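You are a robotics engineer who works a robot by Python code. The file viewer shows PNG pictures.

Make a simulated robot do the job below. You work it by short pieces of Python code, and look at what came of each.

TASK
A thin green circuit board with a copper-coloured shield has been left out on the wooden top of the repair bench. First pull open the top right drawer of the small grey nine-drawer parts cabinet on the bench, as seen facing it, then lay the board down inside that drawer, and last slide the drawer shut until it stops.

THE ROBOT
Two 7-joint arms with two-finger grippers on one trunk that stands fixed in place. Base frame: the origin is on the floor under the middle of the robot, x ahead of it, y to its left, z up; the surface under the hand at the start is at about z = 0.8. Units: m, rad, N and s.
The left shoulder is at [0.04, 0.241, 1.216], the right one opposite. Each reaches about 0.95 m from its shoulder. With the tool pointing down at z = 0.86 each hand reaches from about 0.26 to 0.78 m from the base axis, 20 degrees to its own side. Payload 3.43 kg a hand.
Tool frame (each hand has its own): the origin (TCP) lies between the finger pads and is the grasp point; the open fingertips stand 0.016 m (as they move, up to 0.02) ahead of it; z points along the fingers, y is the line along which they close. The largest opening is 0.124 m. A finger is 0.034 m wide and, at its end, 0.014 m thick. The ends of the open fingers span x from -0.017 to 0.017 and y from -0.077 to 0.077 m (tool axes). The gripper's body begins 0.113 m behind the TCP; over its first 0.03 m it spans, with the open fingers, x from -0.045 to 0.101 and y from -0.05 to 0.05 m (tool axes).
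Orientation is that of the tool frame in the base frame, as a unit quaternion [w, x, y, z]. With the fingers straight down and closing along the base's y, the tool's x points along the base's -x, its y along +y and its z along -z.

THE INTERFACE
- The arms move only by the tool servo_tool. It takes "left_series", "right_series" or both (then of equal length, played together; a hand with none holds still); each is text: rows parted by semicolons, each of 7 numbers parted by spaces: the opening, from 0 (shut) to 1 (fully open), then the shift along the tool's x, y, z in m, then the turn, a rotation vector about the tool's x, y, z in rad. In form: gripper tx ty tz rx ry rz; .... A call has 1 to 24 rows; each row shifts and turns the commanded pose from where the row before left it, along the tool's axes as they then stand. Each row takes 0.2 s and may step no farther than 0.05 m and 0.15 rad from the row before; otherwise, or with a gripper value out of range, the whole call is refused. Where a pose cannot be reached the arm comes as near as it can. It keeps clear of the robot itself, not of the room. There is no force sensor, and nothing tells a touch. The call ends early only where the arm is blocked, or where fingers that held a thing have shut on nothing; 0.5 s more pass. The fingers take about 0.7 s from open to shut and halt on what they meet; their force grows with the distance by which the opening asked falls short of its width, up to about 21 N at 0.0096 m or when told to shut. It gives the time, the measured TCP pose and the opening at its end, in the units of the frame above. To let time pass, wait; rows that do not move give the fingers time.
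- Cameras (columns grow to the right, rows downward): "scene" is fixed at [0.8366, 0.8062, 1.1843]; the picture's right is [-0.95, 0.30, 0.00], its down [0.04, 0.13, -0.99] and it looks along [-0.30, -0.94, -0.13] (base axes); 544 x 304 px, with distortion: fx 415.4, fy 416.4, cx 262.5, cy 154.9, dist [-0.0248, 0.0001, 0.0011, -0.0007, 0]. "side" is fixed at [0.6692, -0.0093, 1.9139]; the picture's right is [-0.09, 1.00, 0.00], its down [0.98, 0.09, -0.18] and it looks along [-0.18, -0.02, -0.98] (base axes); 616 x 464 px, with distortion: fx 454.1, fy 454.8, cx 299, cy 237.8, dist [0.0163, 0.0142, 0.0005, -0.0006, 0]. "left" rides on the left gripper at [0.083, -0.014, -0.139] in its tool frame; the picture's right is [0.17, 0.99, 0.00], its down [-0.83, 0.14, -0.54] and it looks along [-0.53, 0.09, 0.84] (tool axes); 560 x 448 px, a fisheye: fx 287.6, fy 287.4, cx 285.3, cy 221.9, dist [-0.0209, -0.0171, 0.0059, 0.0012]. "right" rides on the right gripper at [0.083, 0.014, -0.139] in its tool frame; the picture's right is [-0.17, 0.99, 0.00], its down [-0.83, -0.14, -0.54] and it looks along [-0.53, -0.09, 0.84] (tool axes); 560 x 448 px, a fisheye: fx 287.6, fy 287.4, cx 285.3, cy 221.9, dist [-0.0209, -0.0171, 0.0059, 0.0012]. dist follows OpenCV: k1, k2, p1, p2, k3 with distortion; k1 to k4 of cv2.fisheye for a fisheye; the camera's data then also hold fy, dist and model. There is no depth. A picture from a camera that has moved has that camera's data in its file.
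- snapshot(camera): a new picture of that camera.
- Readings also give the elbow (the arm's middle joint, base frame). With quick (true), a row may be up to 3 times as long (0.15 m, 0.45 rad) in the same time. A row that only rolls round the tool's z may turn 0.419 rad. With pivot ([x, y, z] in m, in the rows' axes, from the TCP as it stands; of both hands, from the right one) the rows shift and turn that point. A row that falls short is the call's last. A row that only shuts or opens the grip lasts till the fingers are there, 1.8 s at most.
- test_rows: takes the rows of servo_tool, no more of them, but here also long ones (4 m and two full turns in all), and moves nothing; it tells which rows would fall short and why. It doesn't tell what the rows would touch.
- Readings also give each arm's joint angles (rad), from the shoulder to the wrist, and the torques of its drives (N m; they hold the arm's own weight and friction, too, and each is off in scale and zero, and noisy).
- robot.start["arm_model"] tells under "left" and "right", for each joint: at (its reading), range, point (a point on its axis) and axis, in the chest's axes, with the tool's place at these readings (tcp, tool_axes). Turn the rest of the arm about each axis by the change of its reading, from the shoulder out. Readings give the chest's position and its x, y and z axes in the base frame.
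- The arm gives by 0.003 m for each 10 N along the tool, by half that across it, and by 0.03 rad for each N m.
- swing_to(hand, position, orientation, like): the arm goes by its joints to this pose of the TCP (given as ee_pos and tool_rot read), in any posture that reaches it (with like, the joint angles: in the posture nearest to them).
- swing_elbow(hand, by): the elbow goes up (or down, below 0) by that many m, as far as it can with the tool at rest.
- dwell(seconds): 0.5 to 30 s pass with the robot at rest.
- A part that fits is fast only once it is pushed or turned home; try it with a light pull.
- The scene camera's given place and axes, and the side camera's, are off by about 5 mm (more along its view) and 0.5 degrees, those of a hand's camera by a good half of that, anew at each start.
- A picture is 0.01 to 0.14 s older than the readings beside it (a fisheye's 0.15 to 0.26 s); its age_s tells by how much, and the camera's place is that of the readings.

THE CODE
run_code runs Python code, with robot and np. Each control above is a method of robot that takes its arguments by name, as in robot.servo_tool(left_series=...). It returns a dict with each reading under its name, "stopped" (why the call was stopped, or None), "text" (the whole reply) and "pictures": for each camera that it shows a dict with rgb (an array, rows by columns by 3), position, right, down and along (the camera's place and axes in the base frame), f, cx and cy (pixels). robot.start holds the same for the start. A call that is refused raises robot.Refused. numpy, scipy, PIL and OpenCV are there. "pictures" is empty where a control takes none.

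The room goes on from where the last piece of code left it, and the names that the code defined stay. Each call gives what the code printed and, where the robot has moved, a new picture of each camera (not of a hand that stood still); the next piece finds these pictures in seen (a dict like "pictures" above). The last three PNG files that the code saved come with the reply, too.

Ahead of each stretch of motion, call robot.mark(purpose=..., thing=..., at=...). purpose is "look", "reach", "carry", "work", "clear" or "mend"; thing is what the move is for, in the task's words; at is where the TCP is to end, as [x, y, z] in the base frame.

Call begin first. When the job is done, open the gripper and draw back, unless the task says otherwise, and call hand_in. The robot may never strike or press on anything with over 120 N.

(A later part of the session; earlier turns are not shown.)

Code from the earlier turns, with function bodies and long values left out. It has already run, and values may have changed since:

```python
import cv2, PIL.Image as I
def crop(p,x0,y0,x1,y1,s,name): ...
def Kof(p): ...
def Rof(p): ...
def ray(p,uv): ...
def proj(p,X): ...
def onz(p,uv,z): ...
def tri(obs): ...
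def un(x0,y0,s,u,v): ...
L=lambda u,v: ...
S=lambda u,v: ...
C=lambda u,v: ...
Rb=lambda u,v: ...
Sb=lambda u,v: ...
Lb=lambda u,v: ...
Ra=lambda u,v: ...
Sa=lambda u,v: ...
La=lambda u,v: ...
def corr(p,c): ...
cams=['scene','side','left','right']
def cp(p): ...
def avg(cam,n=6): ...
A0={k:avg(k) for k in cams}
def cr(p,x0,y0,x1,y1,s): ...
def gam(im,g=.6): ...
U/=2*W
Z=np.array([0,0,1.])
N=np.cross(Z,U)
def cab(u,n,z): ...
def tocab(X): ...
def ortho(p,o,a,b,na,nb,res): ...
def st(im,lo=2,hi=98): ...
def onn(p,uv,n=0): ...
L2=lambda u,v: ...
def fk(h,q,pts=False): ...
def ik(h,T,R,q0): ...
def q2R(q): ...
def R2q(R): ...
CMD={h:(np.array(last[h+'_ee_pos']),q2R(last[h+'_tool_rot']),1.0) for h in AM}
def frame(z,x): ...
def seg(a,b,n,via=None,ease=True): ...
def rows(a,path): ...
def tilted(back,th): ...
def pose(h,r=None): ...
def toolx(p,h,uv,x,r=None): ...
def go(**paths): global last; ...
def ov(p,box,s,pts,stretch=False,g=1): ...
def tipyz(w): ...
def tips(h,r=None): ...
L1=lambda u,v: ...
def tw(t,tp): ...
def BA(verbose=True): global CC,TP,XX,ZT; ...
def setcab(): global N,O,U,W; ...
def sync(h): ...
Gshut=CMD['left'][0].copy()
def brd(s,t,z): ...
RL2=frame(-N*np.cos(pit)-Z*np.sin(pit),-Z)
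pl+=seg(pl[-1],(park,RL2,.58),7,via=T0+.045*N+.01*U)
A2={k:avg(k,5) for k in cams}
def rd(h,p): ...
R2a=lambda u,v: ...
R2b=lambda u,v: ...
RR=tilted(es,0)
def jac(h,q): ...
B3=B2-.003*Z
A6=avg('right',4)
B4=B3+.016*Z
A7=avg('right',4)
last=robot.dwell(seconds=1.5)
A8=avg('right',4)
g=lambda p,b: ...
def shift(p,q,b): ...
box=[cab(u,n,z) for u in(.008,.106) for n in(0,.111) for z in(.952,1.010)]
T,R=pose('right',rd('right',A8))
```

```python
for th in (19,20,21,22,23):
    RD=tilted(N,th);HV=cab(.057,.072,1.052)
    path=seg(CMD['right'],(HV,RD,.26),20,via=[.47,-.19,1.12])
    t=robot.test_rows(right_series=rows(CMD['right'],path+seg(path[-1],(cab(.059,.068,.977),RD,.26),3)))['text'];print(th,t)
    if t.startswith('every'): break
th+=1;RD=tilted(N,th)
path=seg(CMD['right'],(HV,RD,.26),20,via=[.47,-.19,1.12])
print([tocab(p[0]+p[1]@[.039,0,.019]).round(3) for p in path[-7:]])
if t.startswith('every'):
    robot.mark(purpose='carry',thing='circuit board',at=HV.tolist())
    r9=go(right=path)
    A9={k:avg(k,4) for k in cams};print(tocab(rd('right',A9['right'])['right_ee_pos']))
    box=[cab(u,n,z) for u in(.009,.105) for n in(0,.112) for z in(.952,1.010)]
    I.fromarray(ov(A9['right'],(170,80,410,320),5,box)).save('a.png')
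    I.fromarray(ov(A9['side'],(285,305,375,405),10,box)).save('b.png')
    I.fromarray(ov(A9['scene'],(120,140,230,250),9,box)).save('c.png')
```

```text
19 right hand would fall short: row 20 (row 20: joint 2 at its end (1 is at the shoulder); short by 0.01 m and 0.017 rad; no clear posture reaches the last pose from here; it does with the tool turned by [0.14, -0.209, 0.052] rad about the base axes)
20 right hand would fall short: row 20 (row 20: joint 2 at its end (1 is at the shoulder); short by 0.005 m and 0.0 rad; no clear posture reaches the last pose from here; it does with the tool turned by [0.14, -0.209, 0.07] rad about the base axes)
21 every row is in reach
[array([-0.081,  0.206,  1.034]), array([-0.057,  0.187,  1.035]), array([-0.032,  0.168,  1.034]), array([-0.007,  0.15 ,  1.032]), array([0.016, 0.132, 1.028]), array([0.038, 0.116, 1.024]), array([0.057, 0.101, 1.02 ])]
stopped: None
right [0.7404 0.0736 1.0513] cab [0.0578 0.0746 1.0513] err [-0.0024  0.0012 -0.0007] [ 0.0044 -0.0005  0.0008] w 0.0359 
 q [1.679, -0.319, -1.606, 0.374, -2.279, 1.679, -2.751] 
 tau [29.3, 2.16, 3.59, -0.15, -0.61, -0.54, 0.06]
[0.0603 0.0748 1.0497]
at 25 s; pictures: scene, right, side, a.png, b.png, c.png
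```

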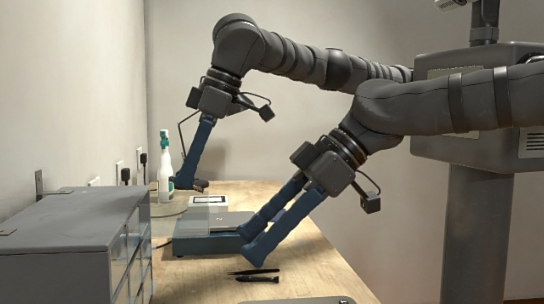

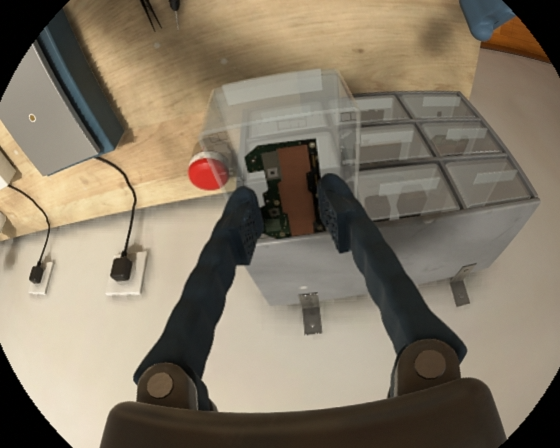

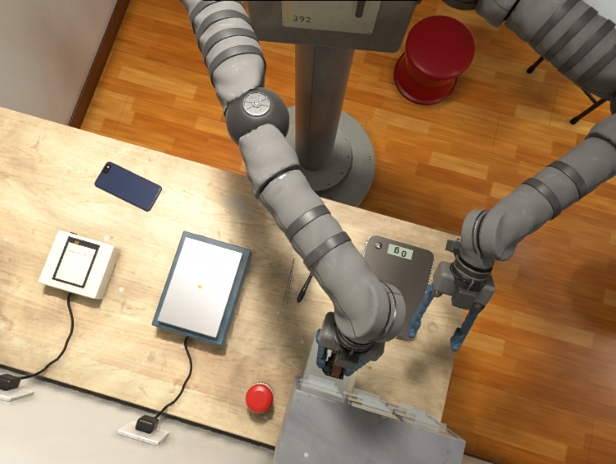

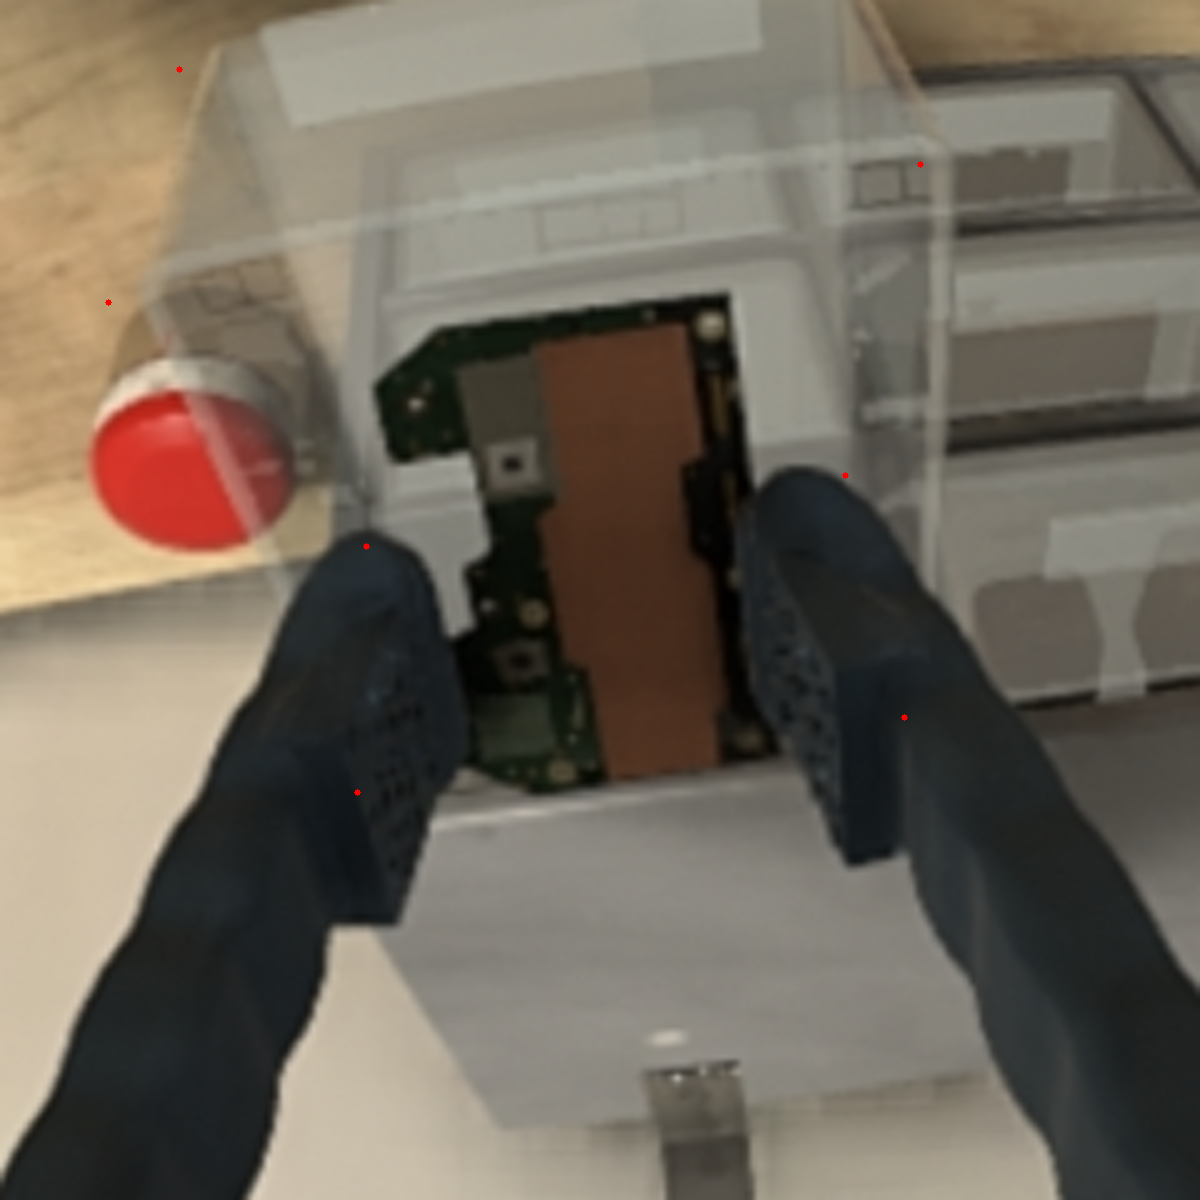

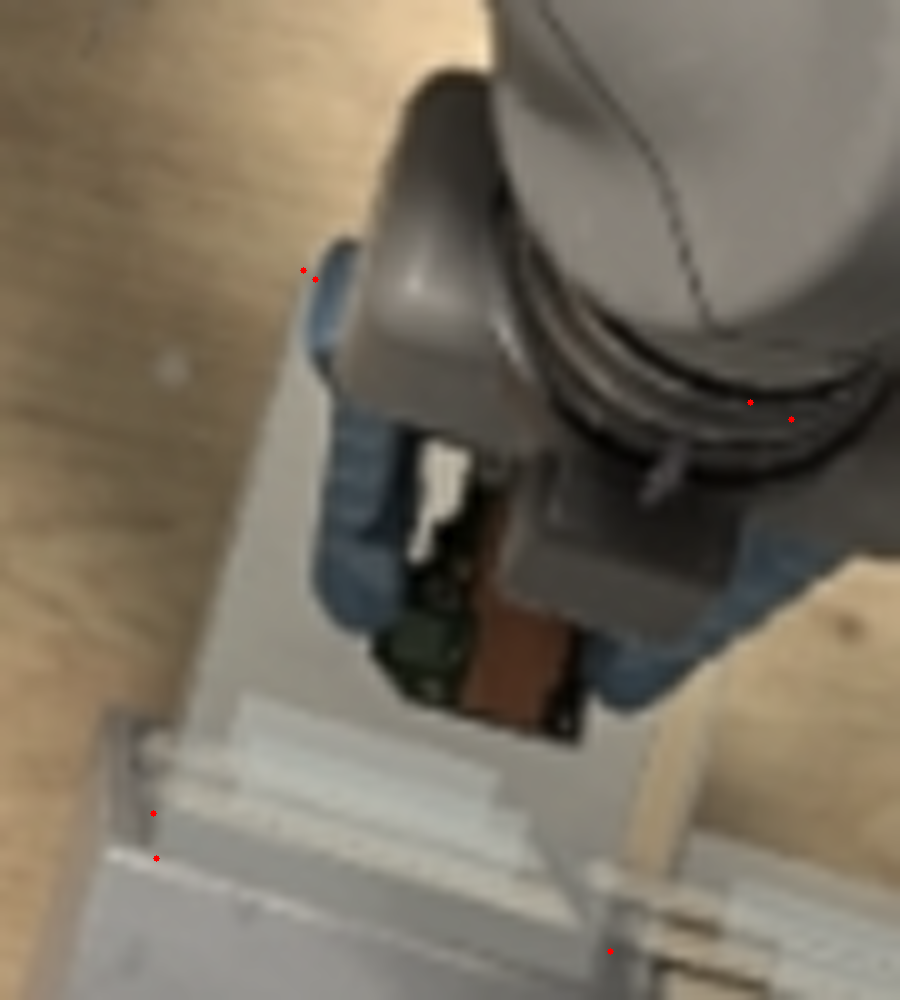

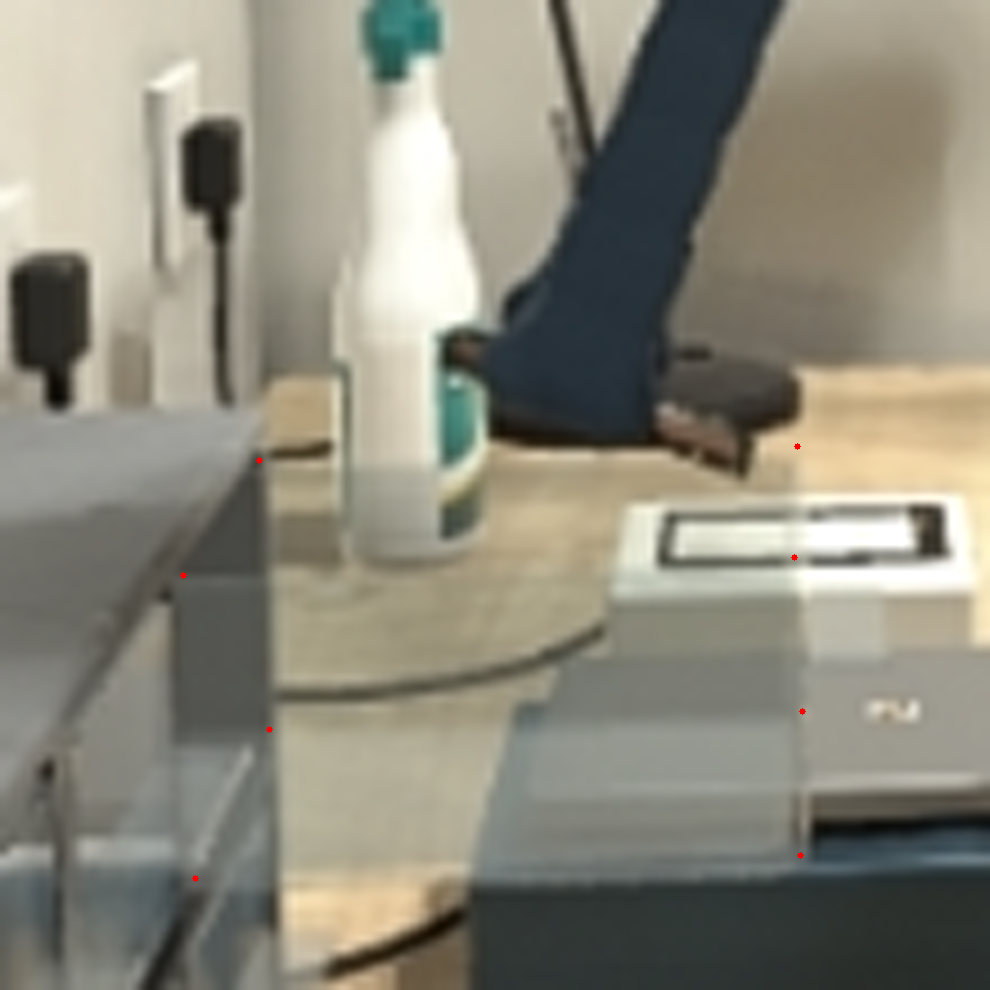

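```python
D=HV+.0005*U-.002*N-.0735*Z
path=seg(CMD['right'],(D+.011*Z,RD,.26),6)+[(D+.007*Z,RD,.26),(D+.0035*Z,RD,.26),(D,RD,.26)]
t=robot.test_rows(right_series=rows(CMD['right'],path))['text'];print(t)
def look(name):
    A={k:avg(k,4) for k in cams}
    I.fromarray(gam(cr(A['right'],170,80,410,320,4),.7)).save('a.png')
    I.fromarray(cr(A['left'],15,135,195,260,6)).save('b.png')
    I.fromarray(cr(A['scene'],120,160,230,250,9)).save('c.png');return A
if t.startswith('every'):
    robot.mark(purpose='carry',thing='circuit board',at=D.tolist())
    r10=go(right=path);A10=look('')
```

```text
every row is in reach
stopped: None
right [0.7451 0.0727 0.9786] cab [0.0578 0.0698 0.9786] err [0.0003 0.0002 0.0001] [ 0.004  -0.0044  0.0009] w 0.0372 
 q [1.566, -0.321, -1.627, 0.372, -2.29, 1.559, -2.676] 
 tau [28.89, -1.3, 3.65, 0.37, -0.4, -0.39, 0.04]
at 28 s; pictures: scene, right, side, a.png, b.png, c.png
```

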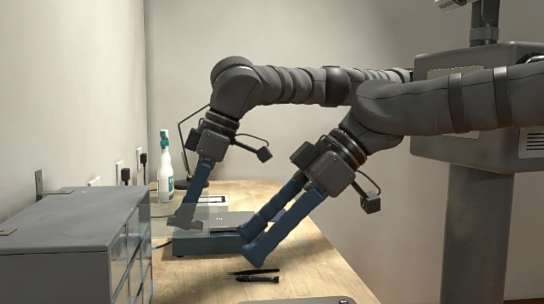

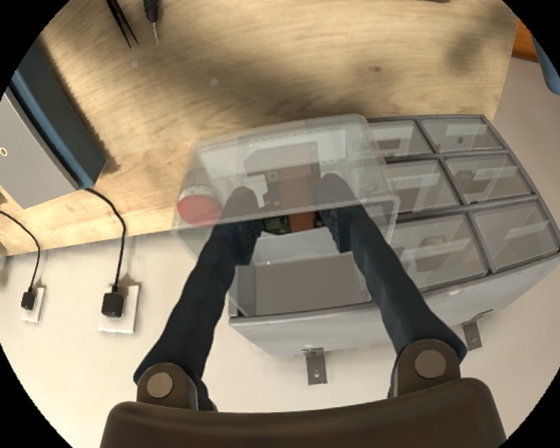

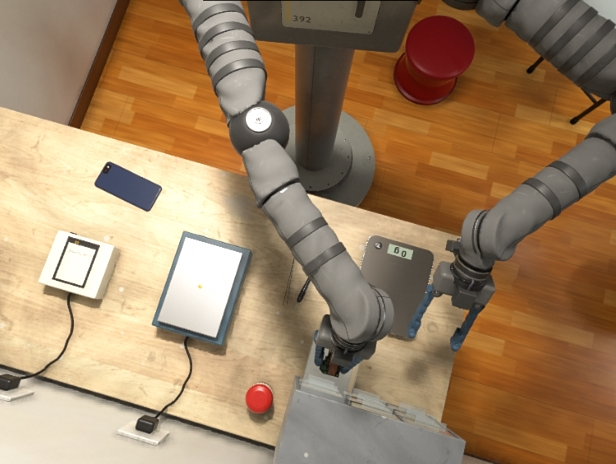

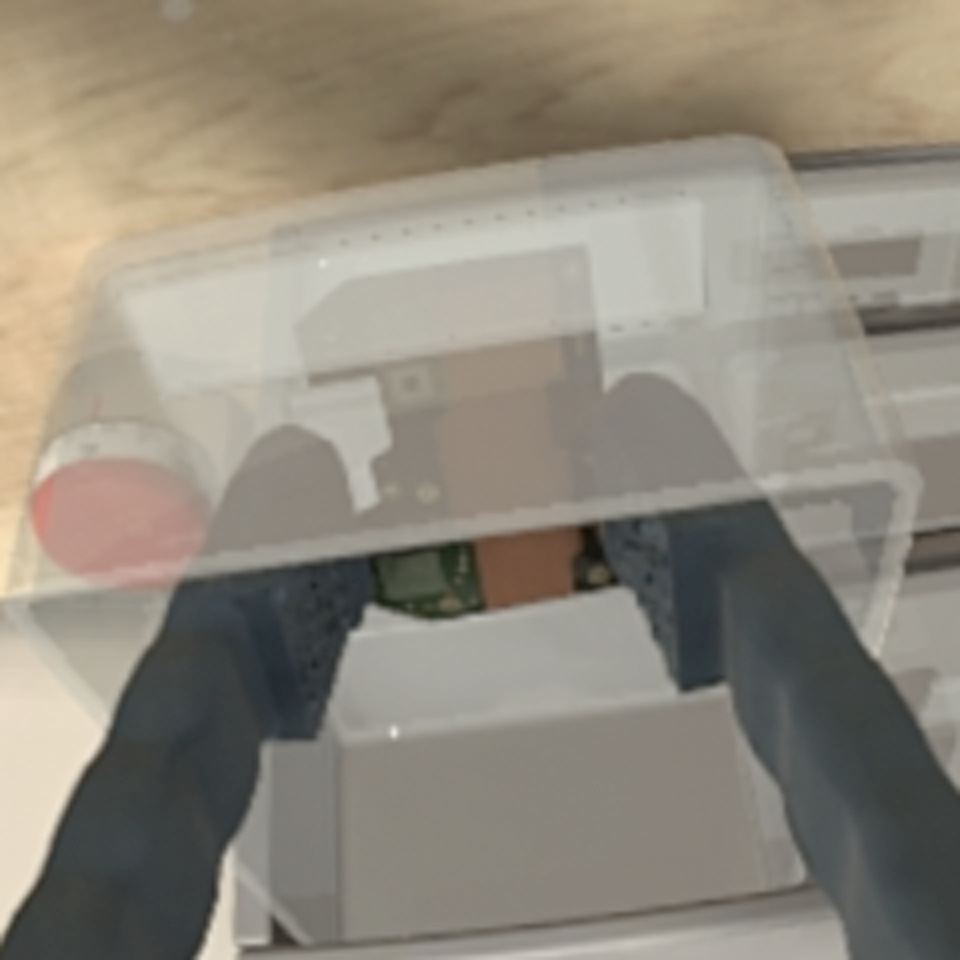

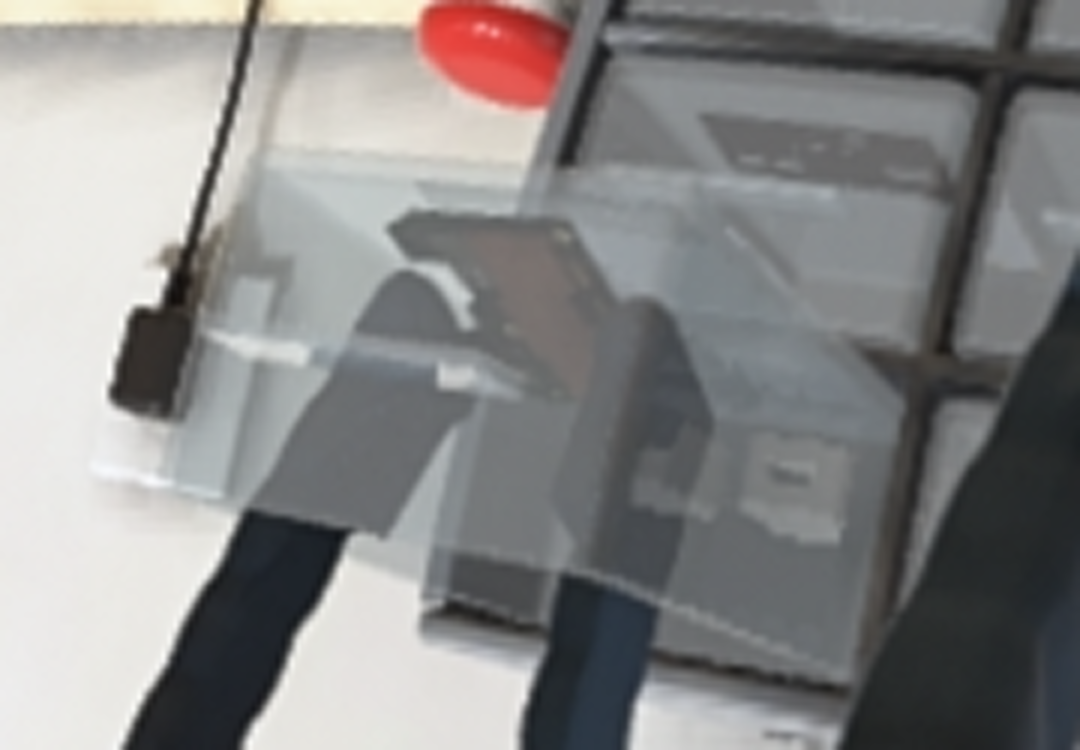

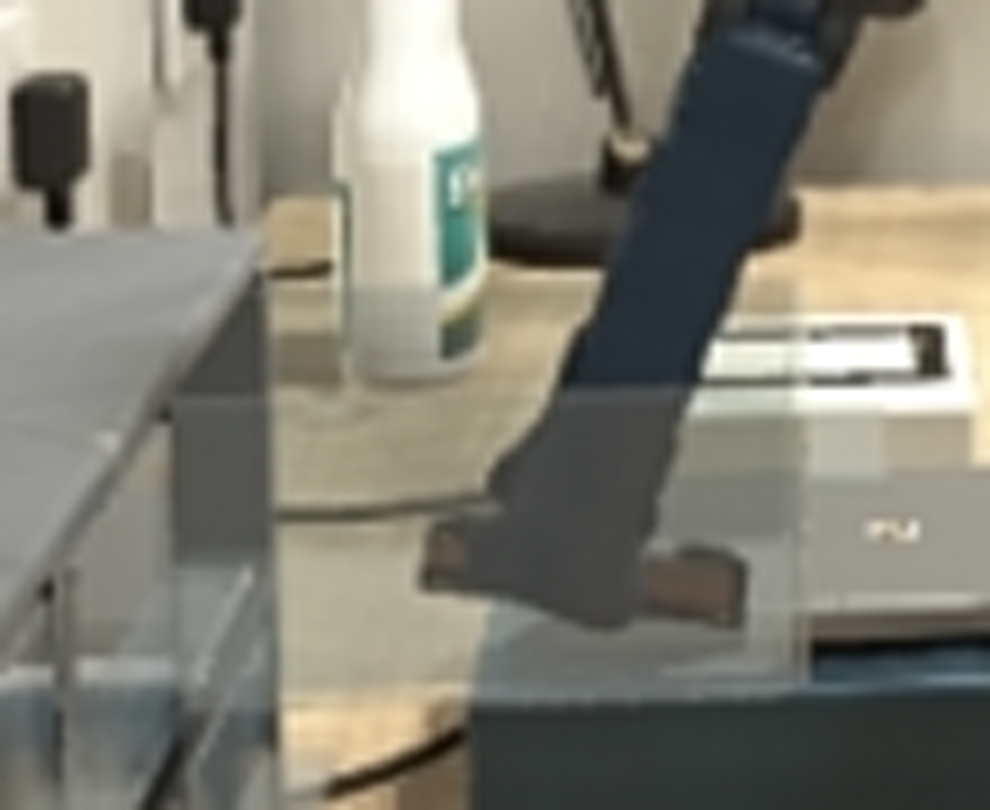

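```python
RH=np.array([.52,-.17,1.12])
path=[(D,RD,.345)]+seg((D,RD,.345),(D+.072*Z+.006*N,RD,.345),5)
path+=seg(path[-1],(RH,tilted(N,10),.5),9,via=D+.12*Z+.05*N-.02*U)
t=robot.test_rows(right_series=rows(CMD['right'],path))['text'];print(t)
if t.startswith('every'):
    robot.mark(purpose='clear',thing='circuit board',at=RH.tolist())
    r11=go(right=path[:6]);A11=look('')
```

```text
every row is in reach
stopped: None
right [0.7397 0.0747 1.0506] cab [0.0587 0.0754 1.0506] err [0.0008 0.0011 0.0001] [ 0.0015 -0.0024 -0.0027] w 0.0425 
 q [1.686, -0.302, -1.632, 0.415, -2.253, 1.674, -2.728] 
 tau [30.46, 0.84, 4.45, -0.7, -0.37, -0.35, -0.01]
at 30 s; pictures: scene, right, side, a.png, b.png, c.png
```

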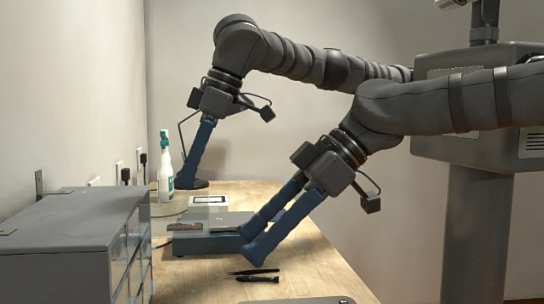

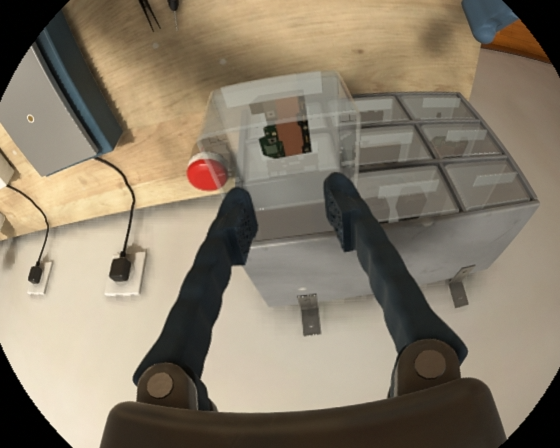

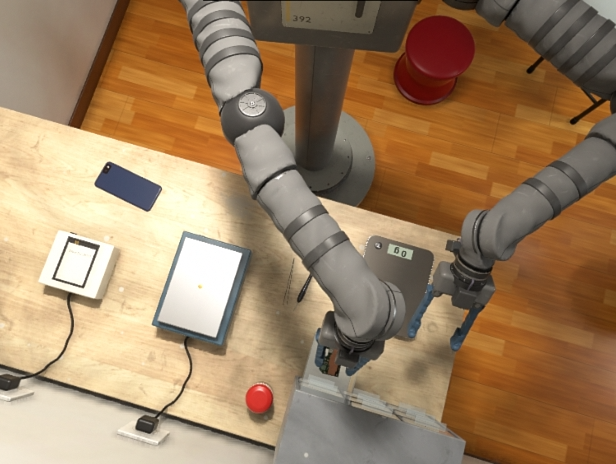

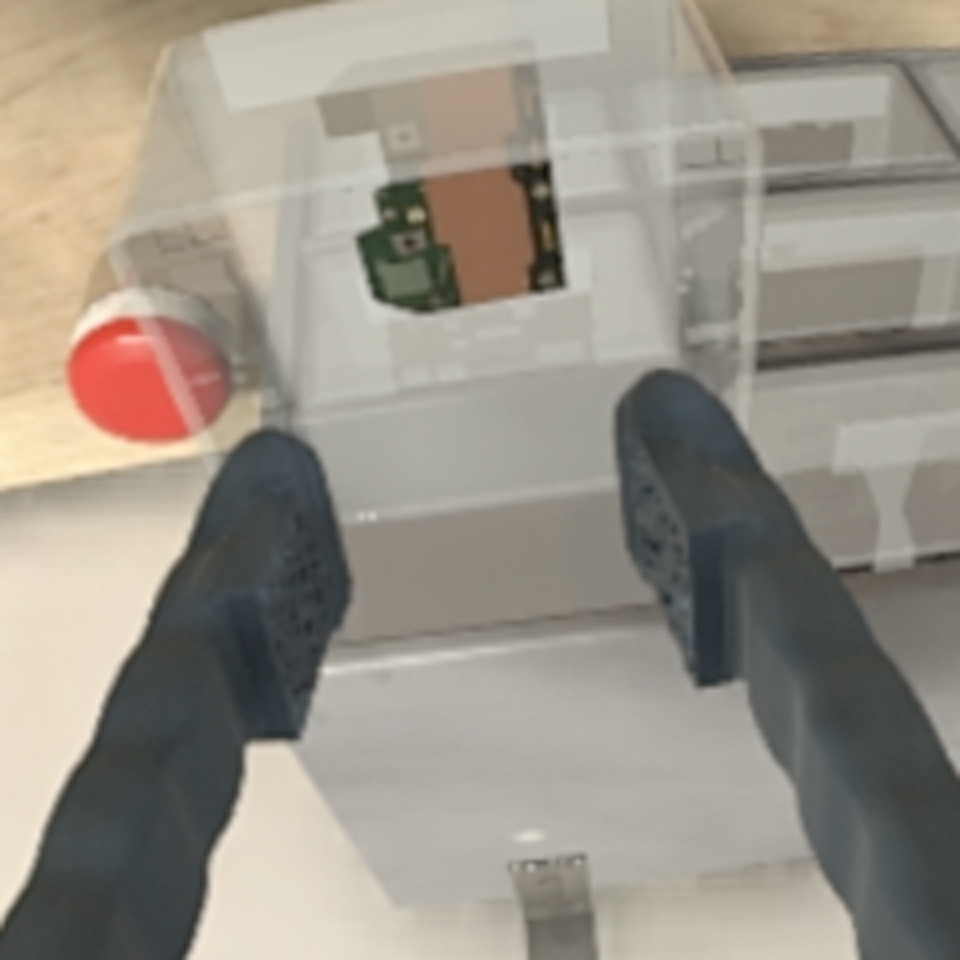

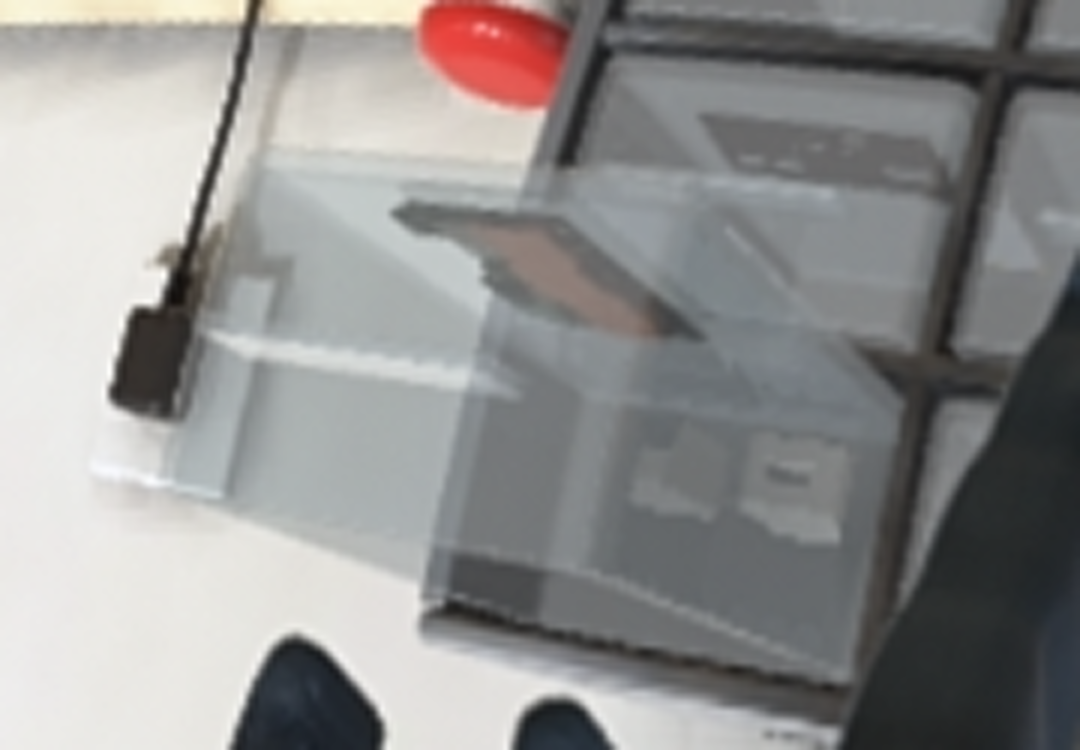

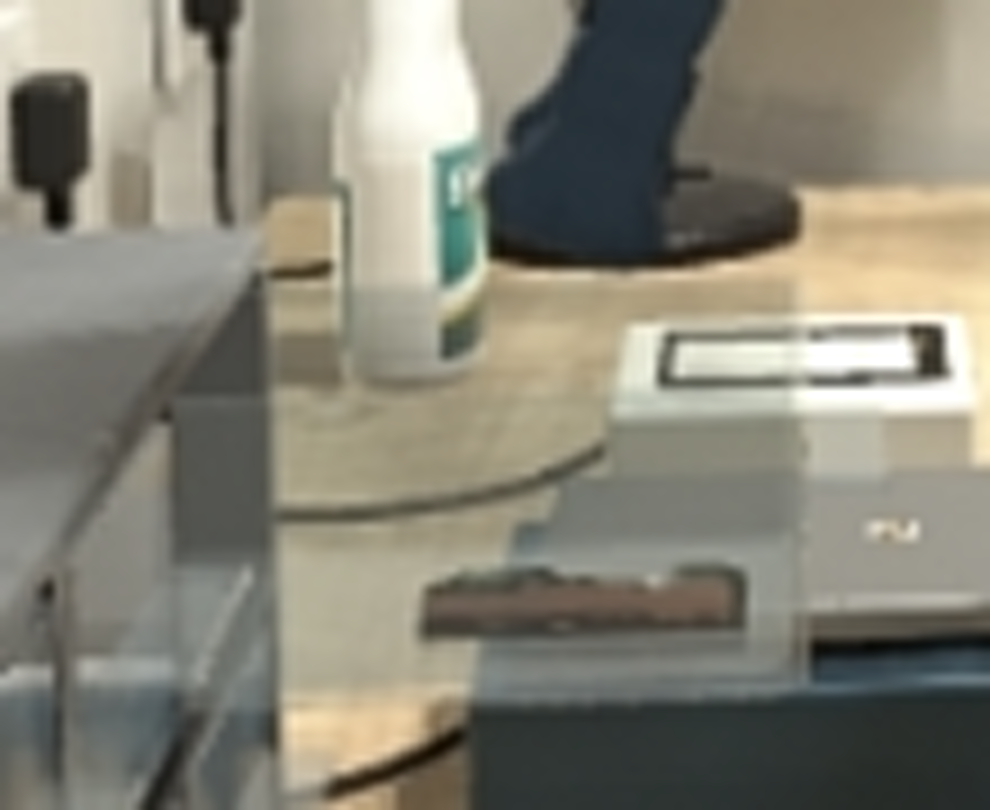

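```python
robot.mark(purpose='clear',thing='circuit board',at=RH.tolist())
go(right=path[6:])
PP=Gshut+(.111+.021)*N-.001*U+.001*Z
pl=seg(CMD['left'],(PP,RL2,.58),8,via=PP+.035*N+.005*U)
END=Gshut-.003*N-.001*U+.001*Z
push=[(PP-.009*N,RL2,.58),(PP-.017*N,RL2,.55),(PP-.024*N,RL2,.52)]
push+=seg(push[-1],(END+.008*N,RL2,.52),9)+[(END+.004*N,RL2,.52),(END,RL2,.52)]
t=robot.test_rows(left_series=rows(CMD['left'],pl+push))['text'];print(t)
print([tocab(p[0]).round(3) for p in pl])
if t.startswith('every'):
    robot.mark(purpose='reach',thing='top right drawer',at=PP.tolist())
    go(left=pl)
    I.fromarray(cr(avg('side',3),280,290,400,400,8)).save('a.png')
    I.fromarray(st(cr(avg('left',3),170,120,420,300,4))).save('b.png')
```

```text
Traceback (most recent call last):
  File "code29", line 3, in <module>
    go(right=path[6:])
    ~~^^^^^^^^^^^^^^^^
  File "code10", line 5, in go
    r=robot.servo_tool(**{h+'_series':rows(CMD[h],p) for h,p in paths.items()})
Refused: row 6 steps farther than a row can; nothing moved
at 30 s; pictures: scene, side
```

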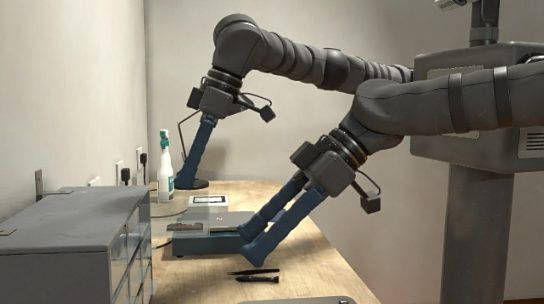

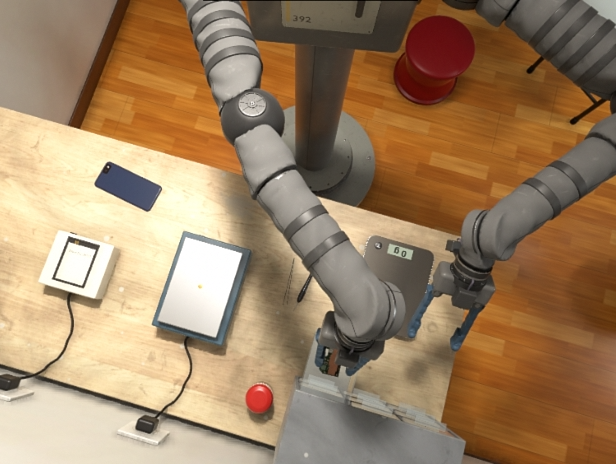

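```python
robot.mark(purpose='clear',thing='circuit board',at=RH.tolist())
go(right=seg(CMD['right'],(RH,tilted(N,10),1.),10))
PP=Gshut+(.111+.021)*N-.001*U+.001*Z
pl=seg(CMD['left'],(PP,RL2,.58),8,via=PP+.03*N+.03*U)
END=Gshut-.003*N-.001*U+.001*Z
push=[(PP-.009*N,RL2,.58),(PP-.017*N,RL2,.55),(PP-.024*N,RL2,.52)]
push+=seg(push[-1],(END+.008*N,RL2,.52),9)+[(END+.004*N,RL2,.52),(END,RL2,.52)]
t=robot.test_rows(left_series=rows(CMD['left'],pl+push))['text'];print(t)
print([tocab(p[0]).round(3) for p in pl])
if t.startswith('every'):
    robot.mark(purpose='reach',thing='top right drawer',at=PP.tolist())
    go(left=pl)
    I.fromarray(cr(avg('side',3),280,290,400,400,8)).save('a.png')
    I.fromarray(st(cr(avg('left',3),170,120,420,300,4))).save('b.png')
```

```text
stopped: None
right [ 0.5208 -0.1706  1.1214] cab [-0.2232  0.2446  1.1214] err [ 0.0008 -0.0006  0.0014] [-0.0047 -0.002  -0.0008] w 0.1237 
 q [1.864, 0.705, -1.531, 1.862, -2.164, 2.077, -2.499] 
 tau [23.12, -2.59, 10.89, -1.71, -0.16, -0.19, 0.01]
every row is in reach
[array([0.214, 0.178, 0.99 ]), array([0.181, 0.179, 0.989]), array([0.149, 0.178, 0.988]), array([0.119, 0.176, 0.988]), array([0.095, 0.172, 0.988]), array([0.077, 0.167, 0.987]), array([0.065, 0.161, 0.987]), array([0.058, 0.156, 0.987])]
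stopped: None
left [0.6564 0.0883 0.9894] cab [0.0565 0.1598 0.9894] err [-0.0041 -0.0011  0.0022] [-0.0009 -0.0062 -0.0011] w 0.0725 
 q [1.587, 0.607, -1.745, 1.871, -2.747, 1.309, -2.178] 
 tau [21.75, 0.66, 9.64, 0.15, -0.8, -0.47, 0.16]
at 34 s; pictures: scene, right, left, side, a.png, b.png
```

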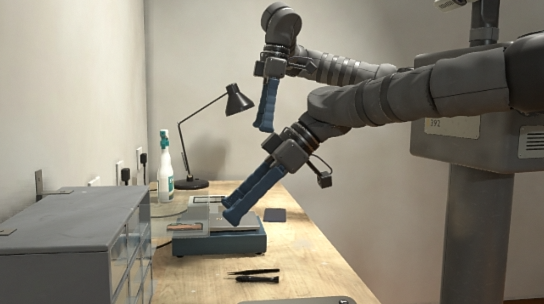

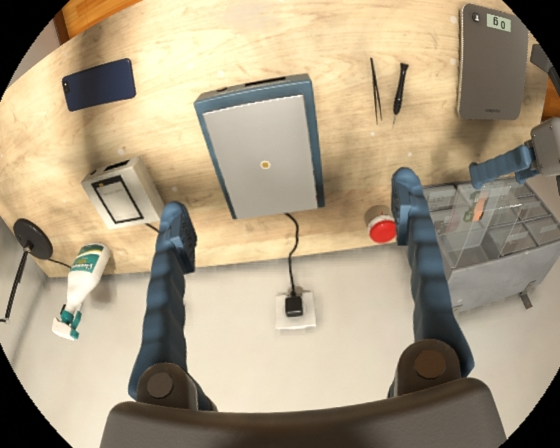

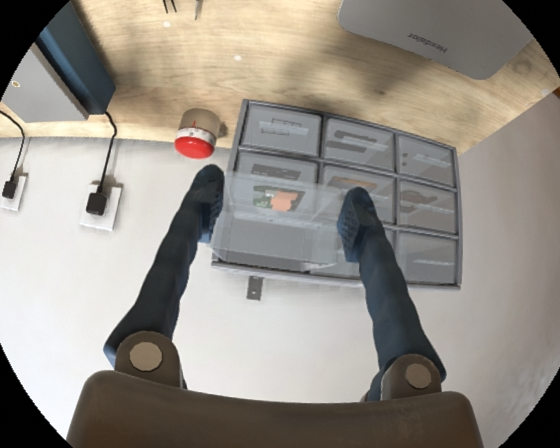

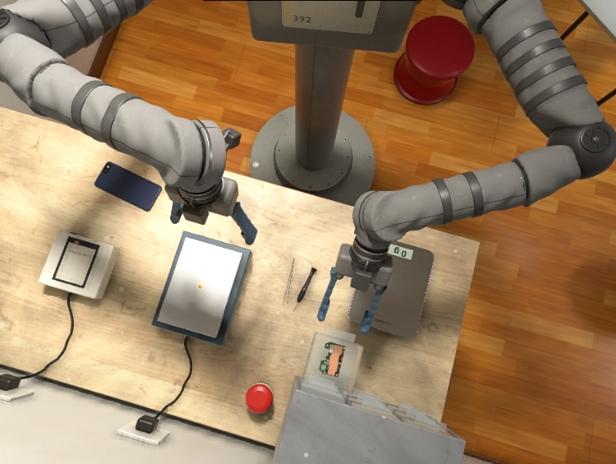

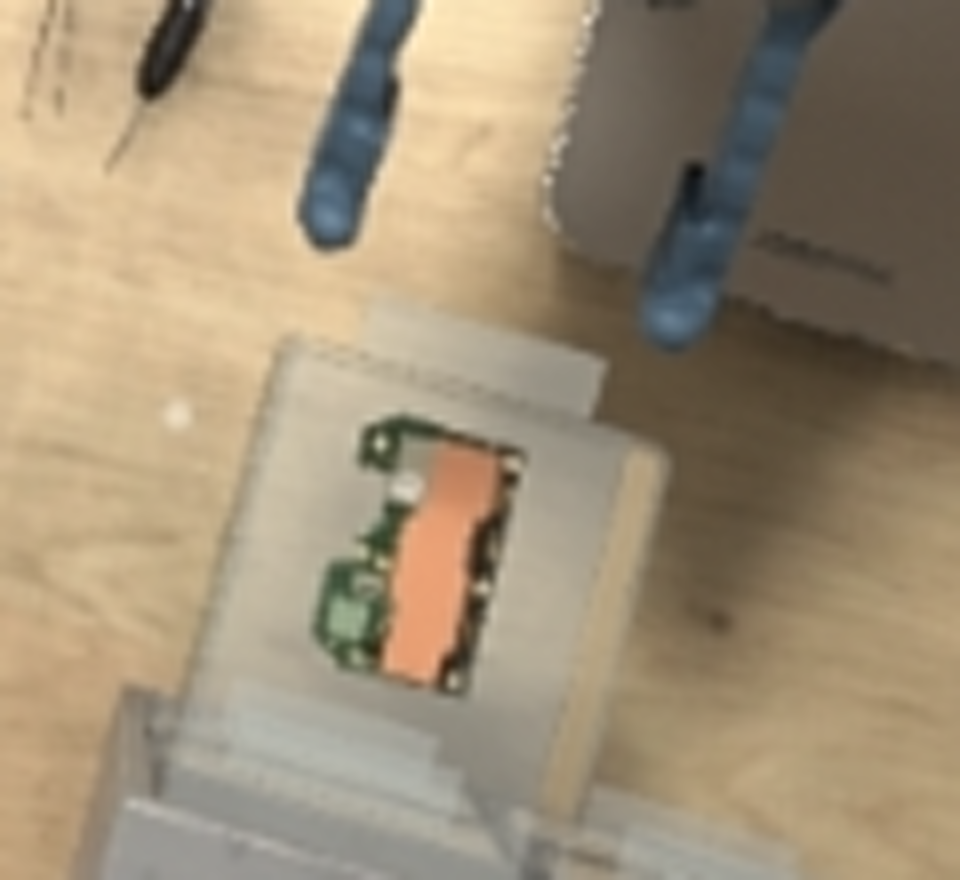

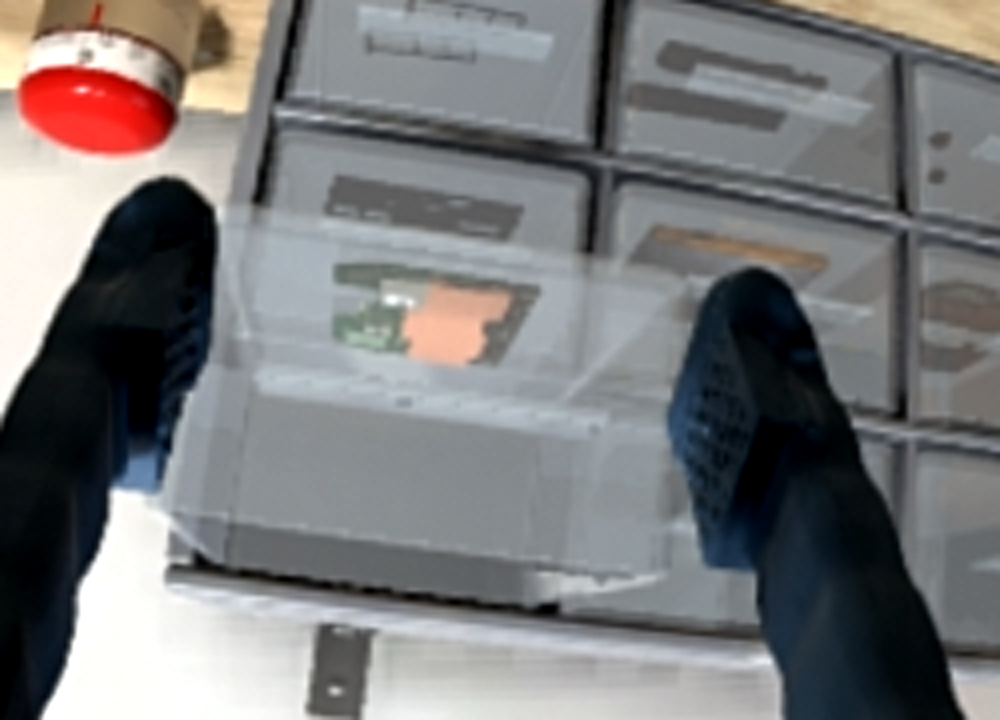

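```python
END=Gshut-.006*N-.001*U+.001*Z
push=[(PP-.010*N,RL2,.58),(PP-.019*N,RL2,.55),(PP-.026*N,RL2,.52)]
push+=seg(push[-1],(END+.009*N,RL2,.52),9)+[(END+.004*N,RL2,.52),(END,RL2,.52)]
robot.mark(purpose='work',thing='top right drawer',at=Gshut.tolist())
r12=go(left=push);print(tocab(Gshut),tocab(END),-N@jac('left',r12['left_joint angles']))
A12={k:avg(k,3) for k in cams}
I.fromarray(cr(A12['side'],285,335,375,405,10)).save('a.png')
I.fromarray(st(cr(A12['left'],170,120,420,300,4))).save('b.png')
I.fromarray(cr(A12['scene'],120,175,210,245,10)).save('c.png')
```

```text
stopped: None
left [0.7897 0.0616 0.9908] cab [0.0552 0.0239 0.9908] err [-0.0064 -0.002   0.0036] [ 0.0005 -0.0028 -0.0038] w 0.0647 
 q [1.546, 0.351, -1.684, 1.265, -2.484, 1.066, -2.438] 
 tau [27.32, -1.05, 10.45, -0.73, -1.33, -2.0, 0.28]
[0.0594 0.024  0.9862] [0.0584 0.018  0.9872] [ 0.2211  0.0334  0.1163 -0.214  -0.1137 -0.1142  0.    ]
at 37 s; pictures: scene, left, side, a.png, b.png, c.png
```

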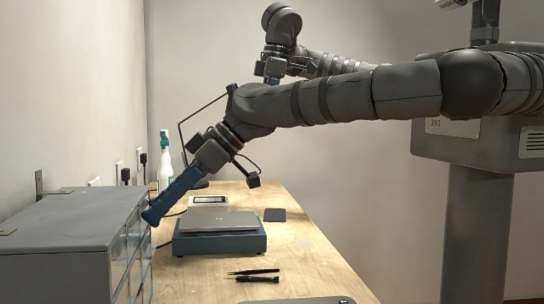

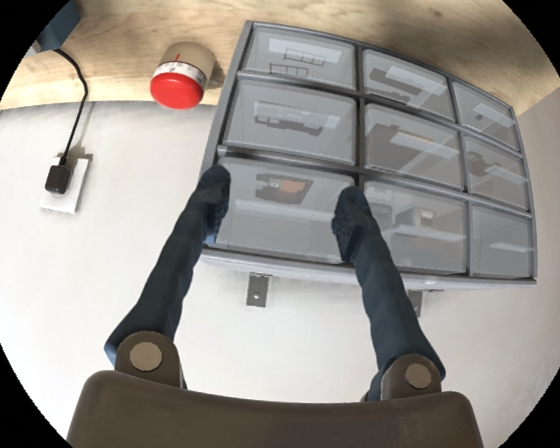

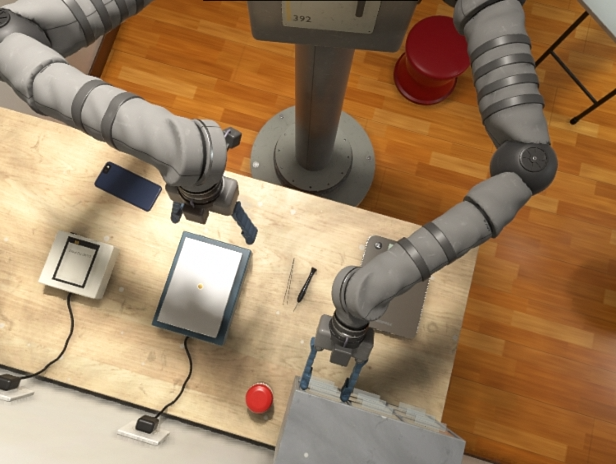

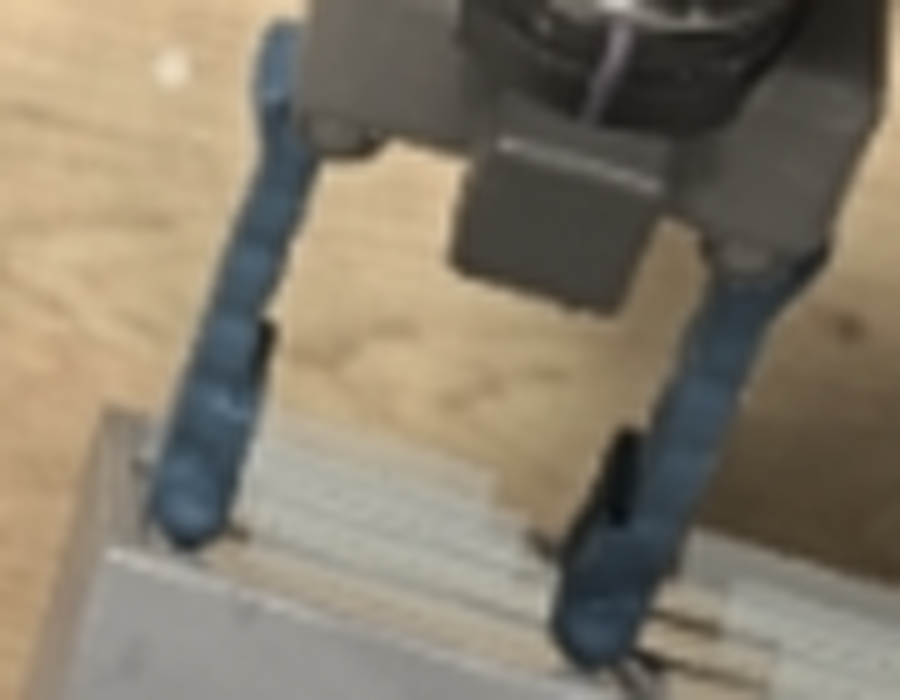

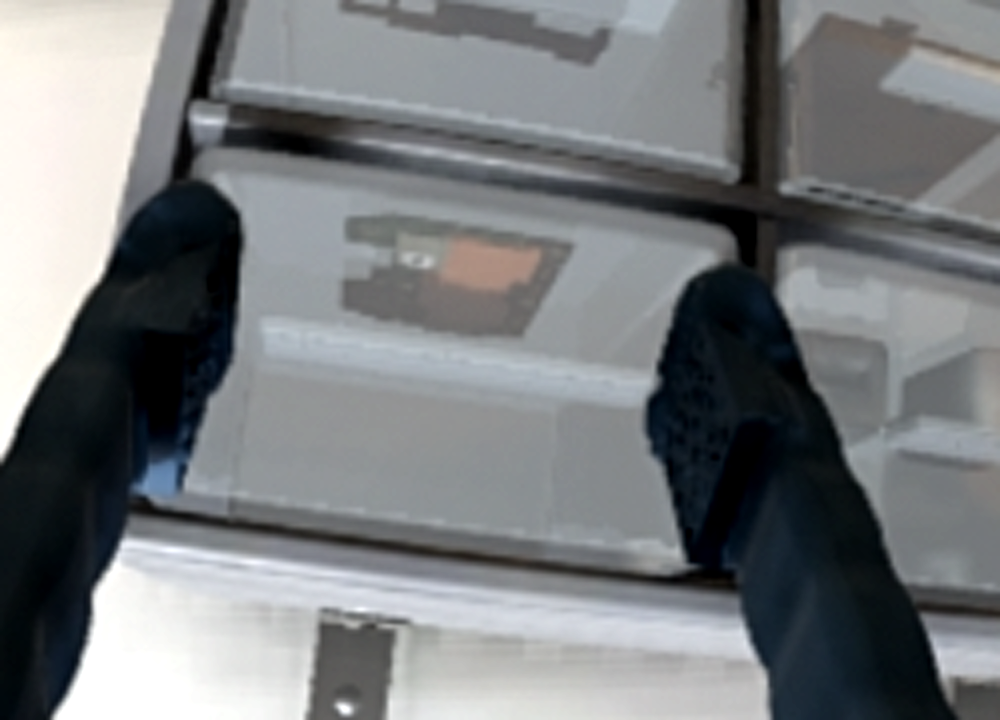

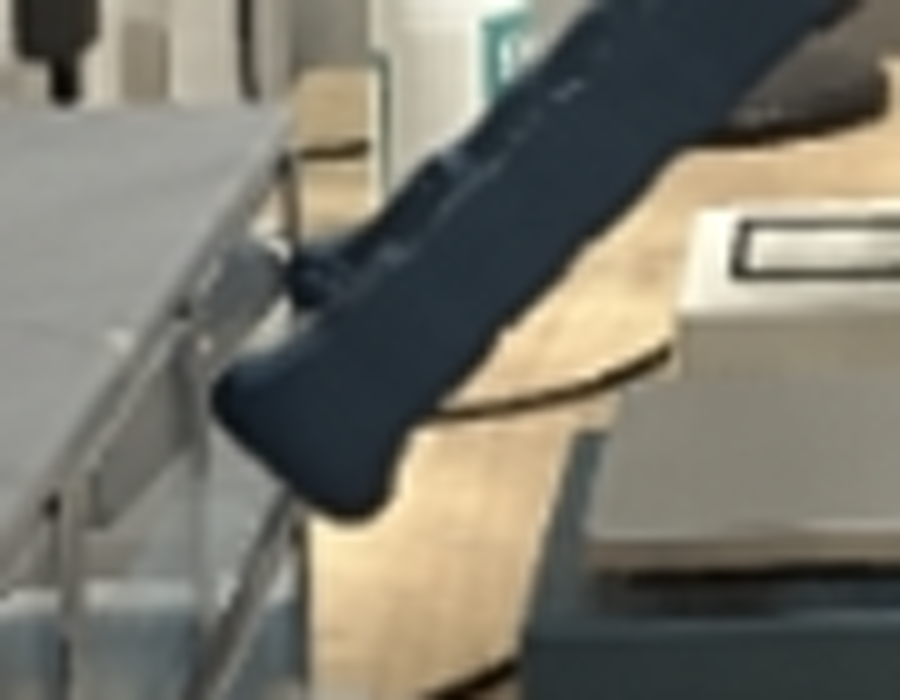

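```python
BK=END+.13*N+.05*U+.06*Z
pit=np.radians(52);RL3=frame(-N*np.cos(pit)-Z*np.sin(pit),-Z)
pl=[(END+.003*N,RL2,.62),(END+.006*N,RL2,.7),(END+.012*N,RL2,.78),(END+.025*N,RL2,.85)]
pl+=seg(pl[-1],(BK,RL3,1.),5)
robot.mark(purpose='clear',thing='top right drawer',at=BK.tolist())
r13=go(left=pl)
A13={k:avg(k,5) for k in cams}
I.fromarray(np.vstack([st(cr(A['side'],290,365,370,410,12)) for A in(A0,A13)])).save('a.png')
I.fromarray(st(cr(A13['left'],160,80,450,290,4))).save('b.png')
I.fromarray(np.hstack([cr(A['scene'],125,180,170,245,12) for A in(A0,A13)])).save('c.png')
```

```text
stopped: None
left [0.6718 0.1367 1.0497] cab [0.1069 0.1537 1.0497] err [-0.006  -0.0003  0.0025] [ 0.0026 -0.0043  0.0061] w 0.1239 
 q [1.724, 0.672, -1.705, 1.775, -2.402, 1.328, -2.468] 
 tau [23.0, -0.33, 10.49, -1.11, -0.45, -0.42, 0.09]
at 39 s; pictures: scene, left, side, a.png, b.png, c.png
```

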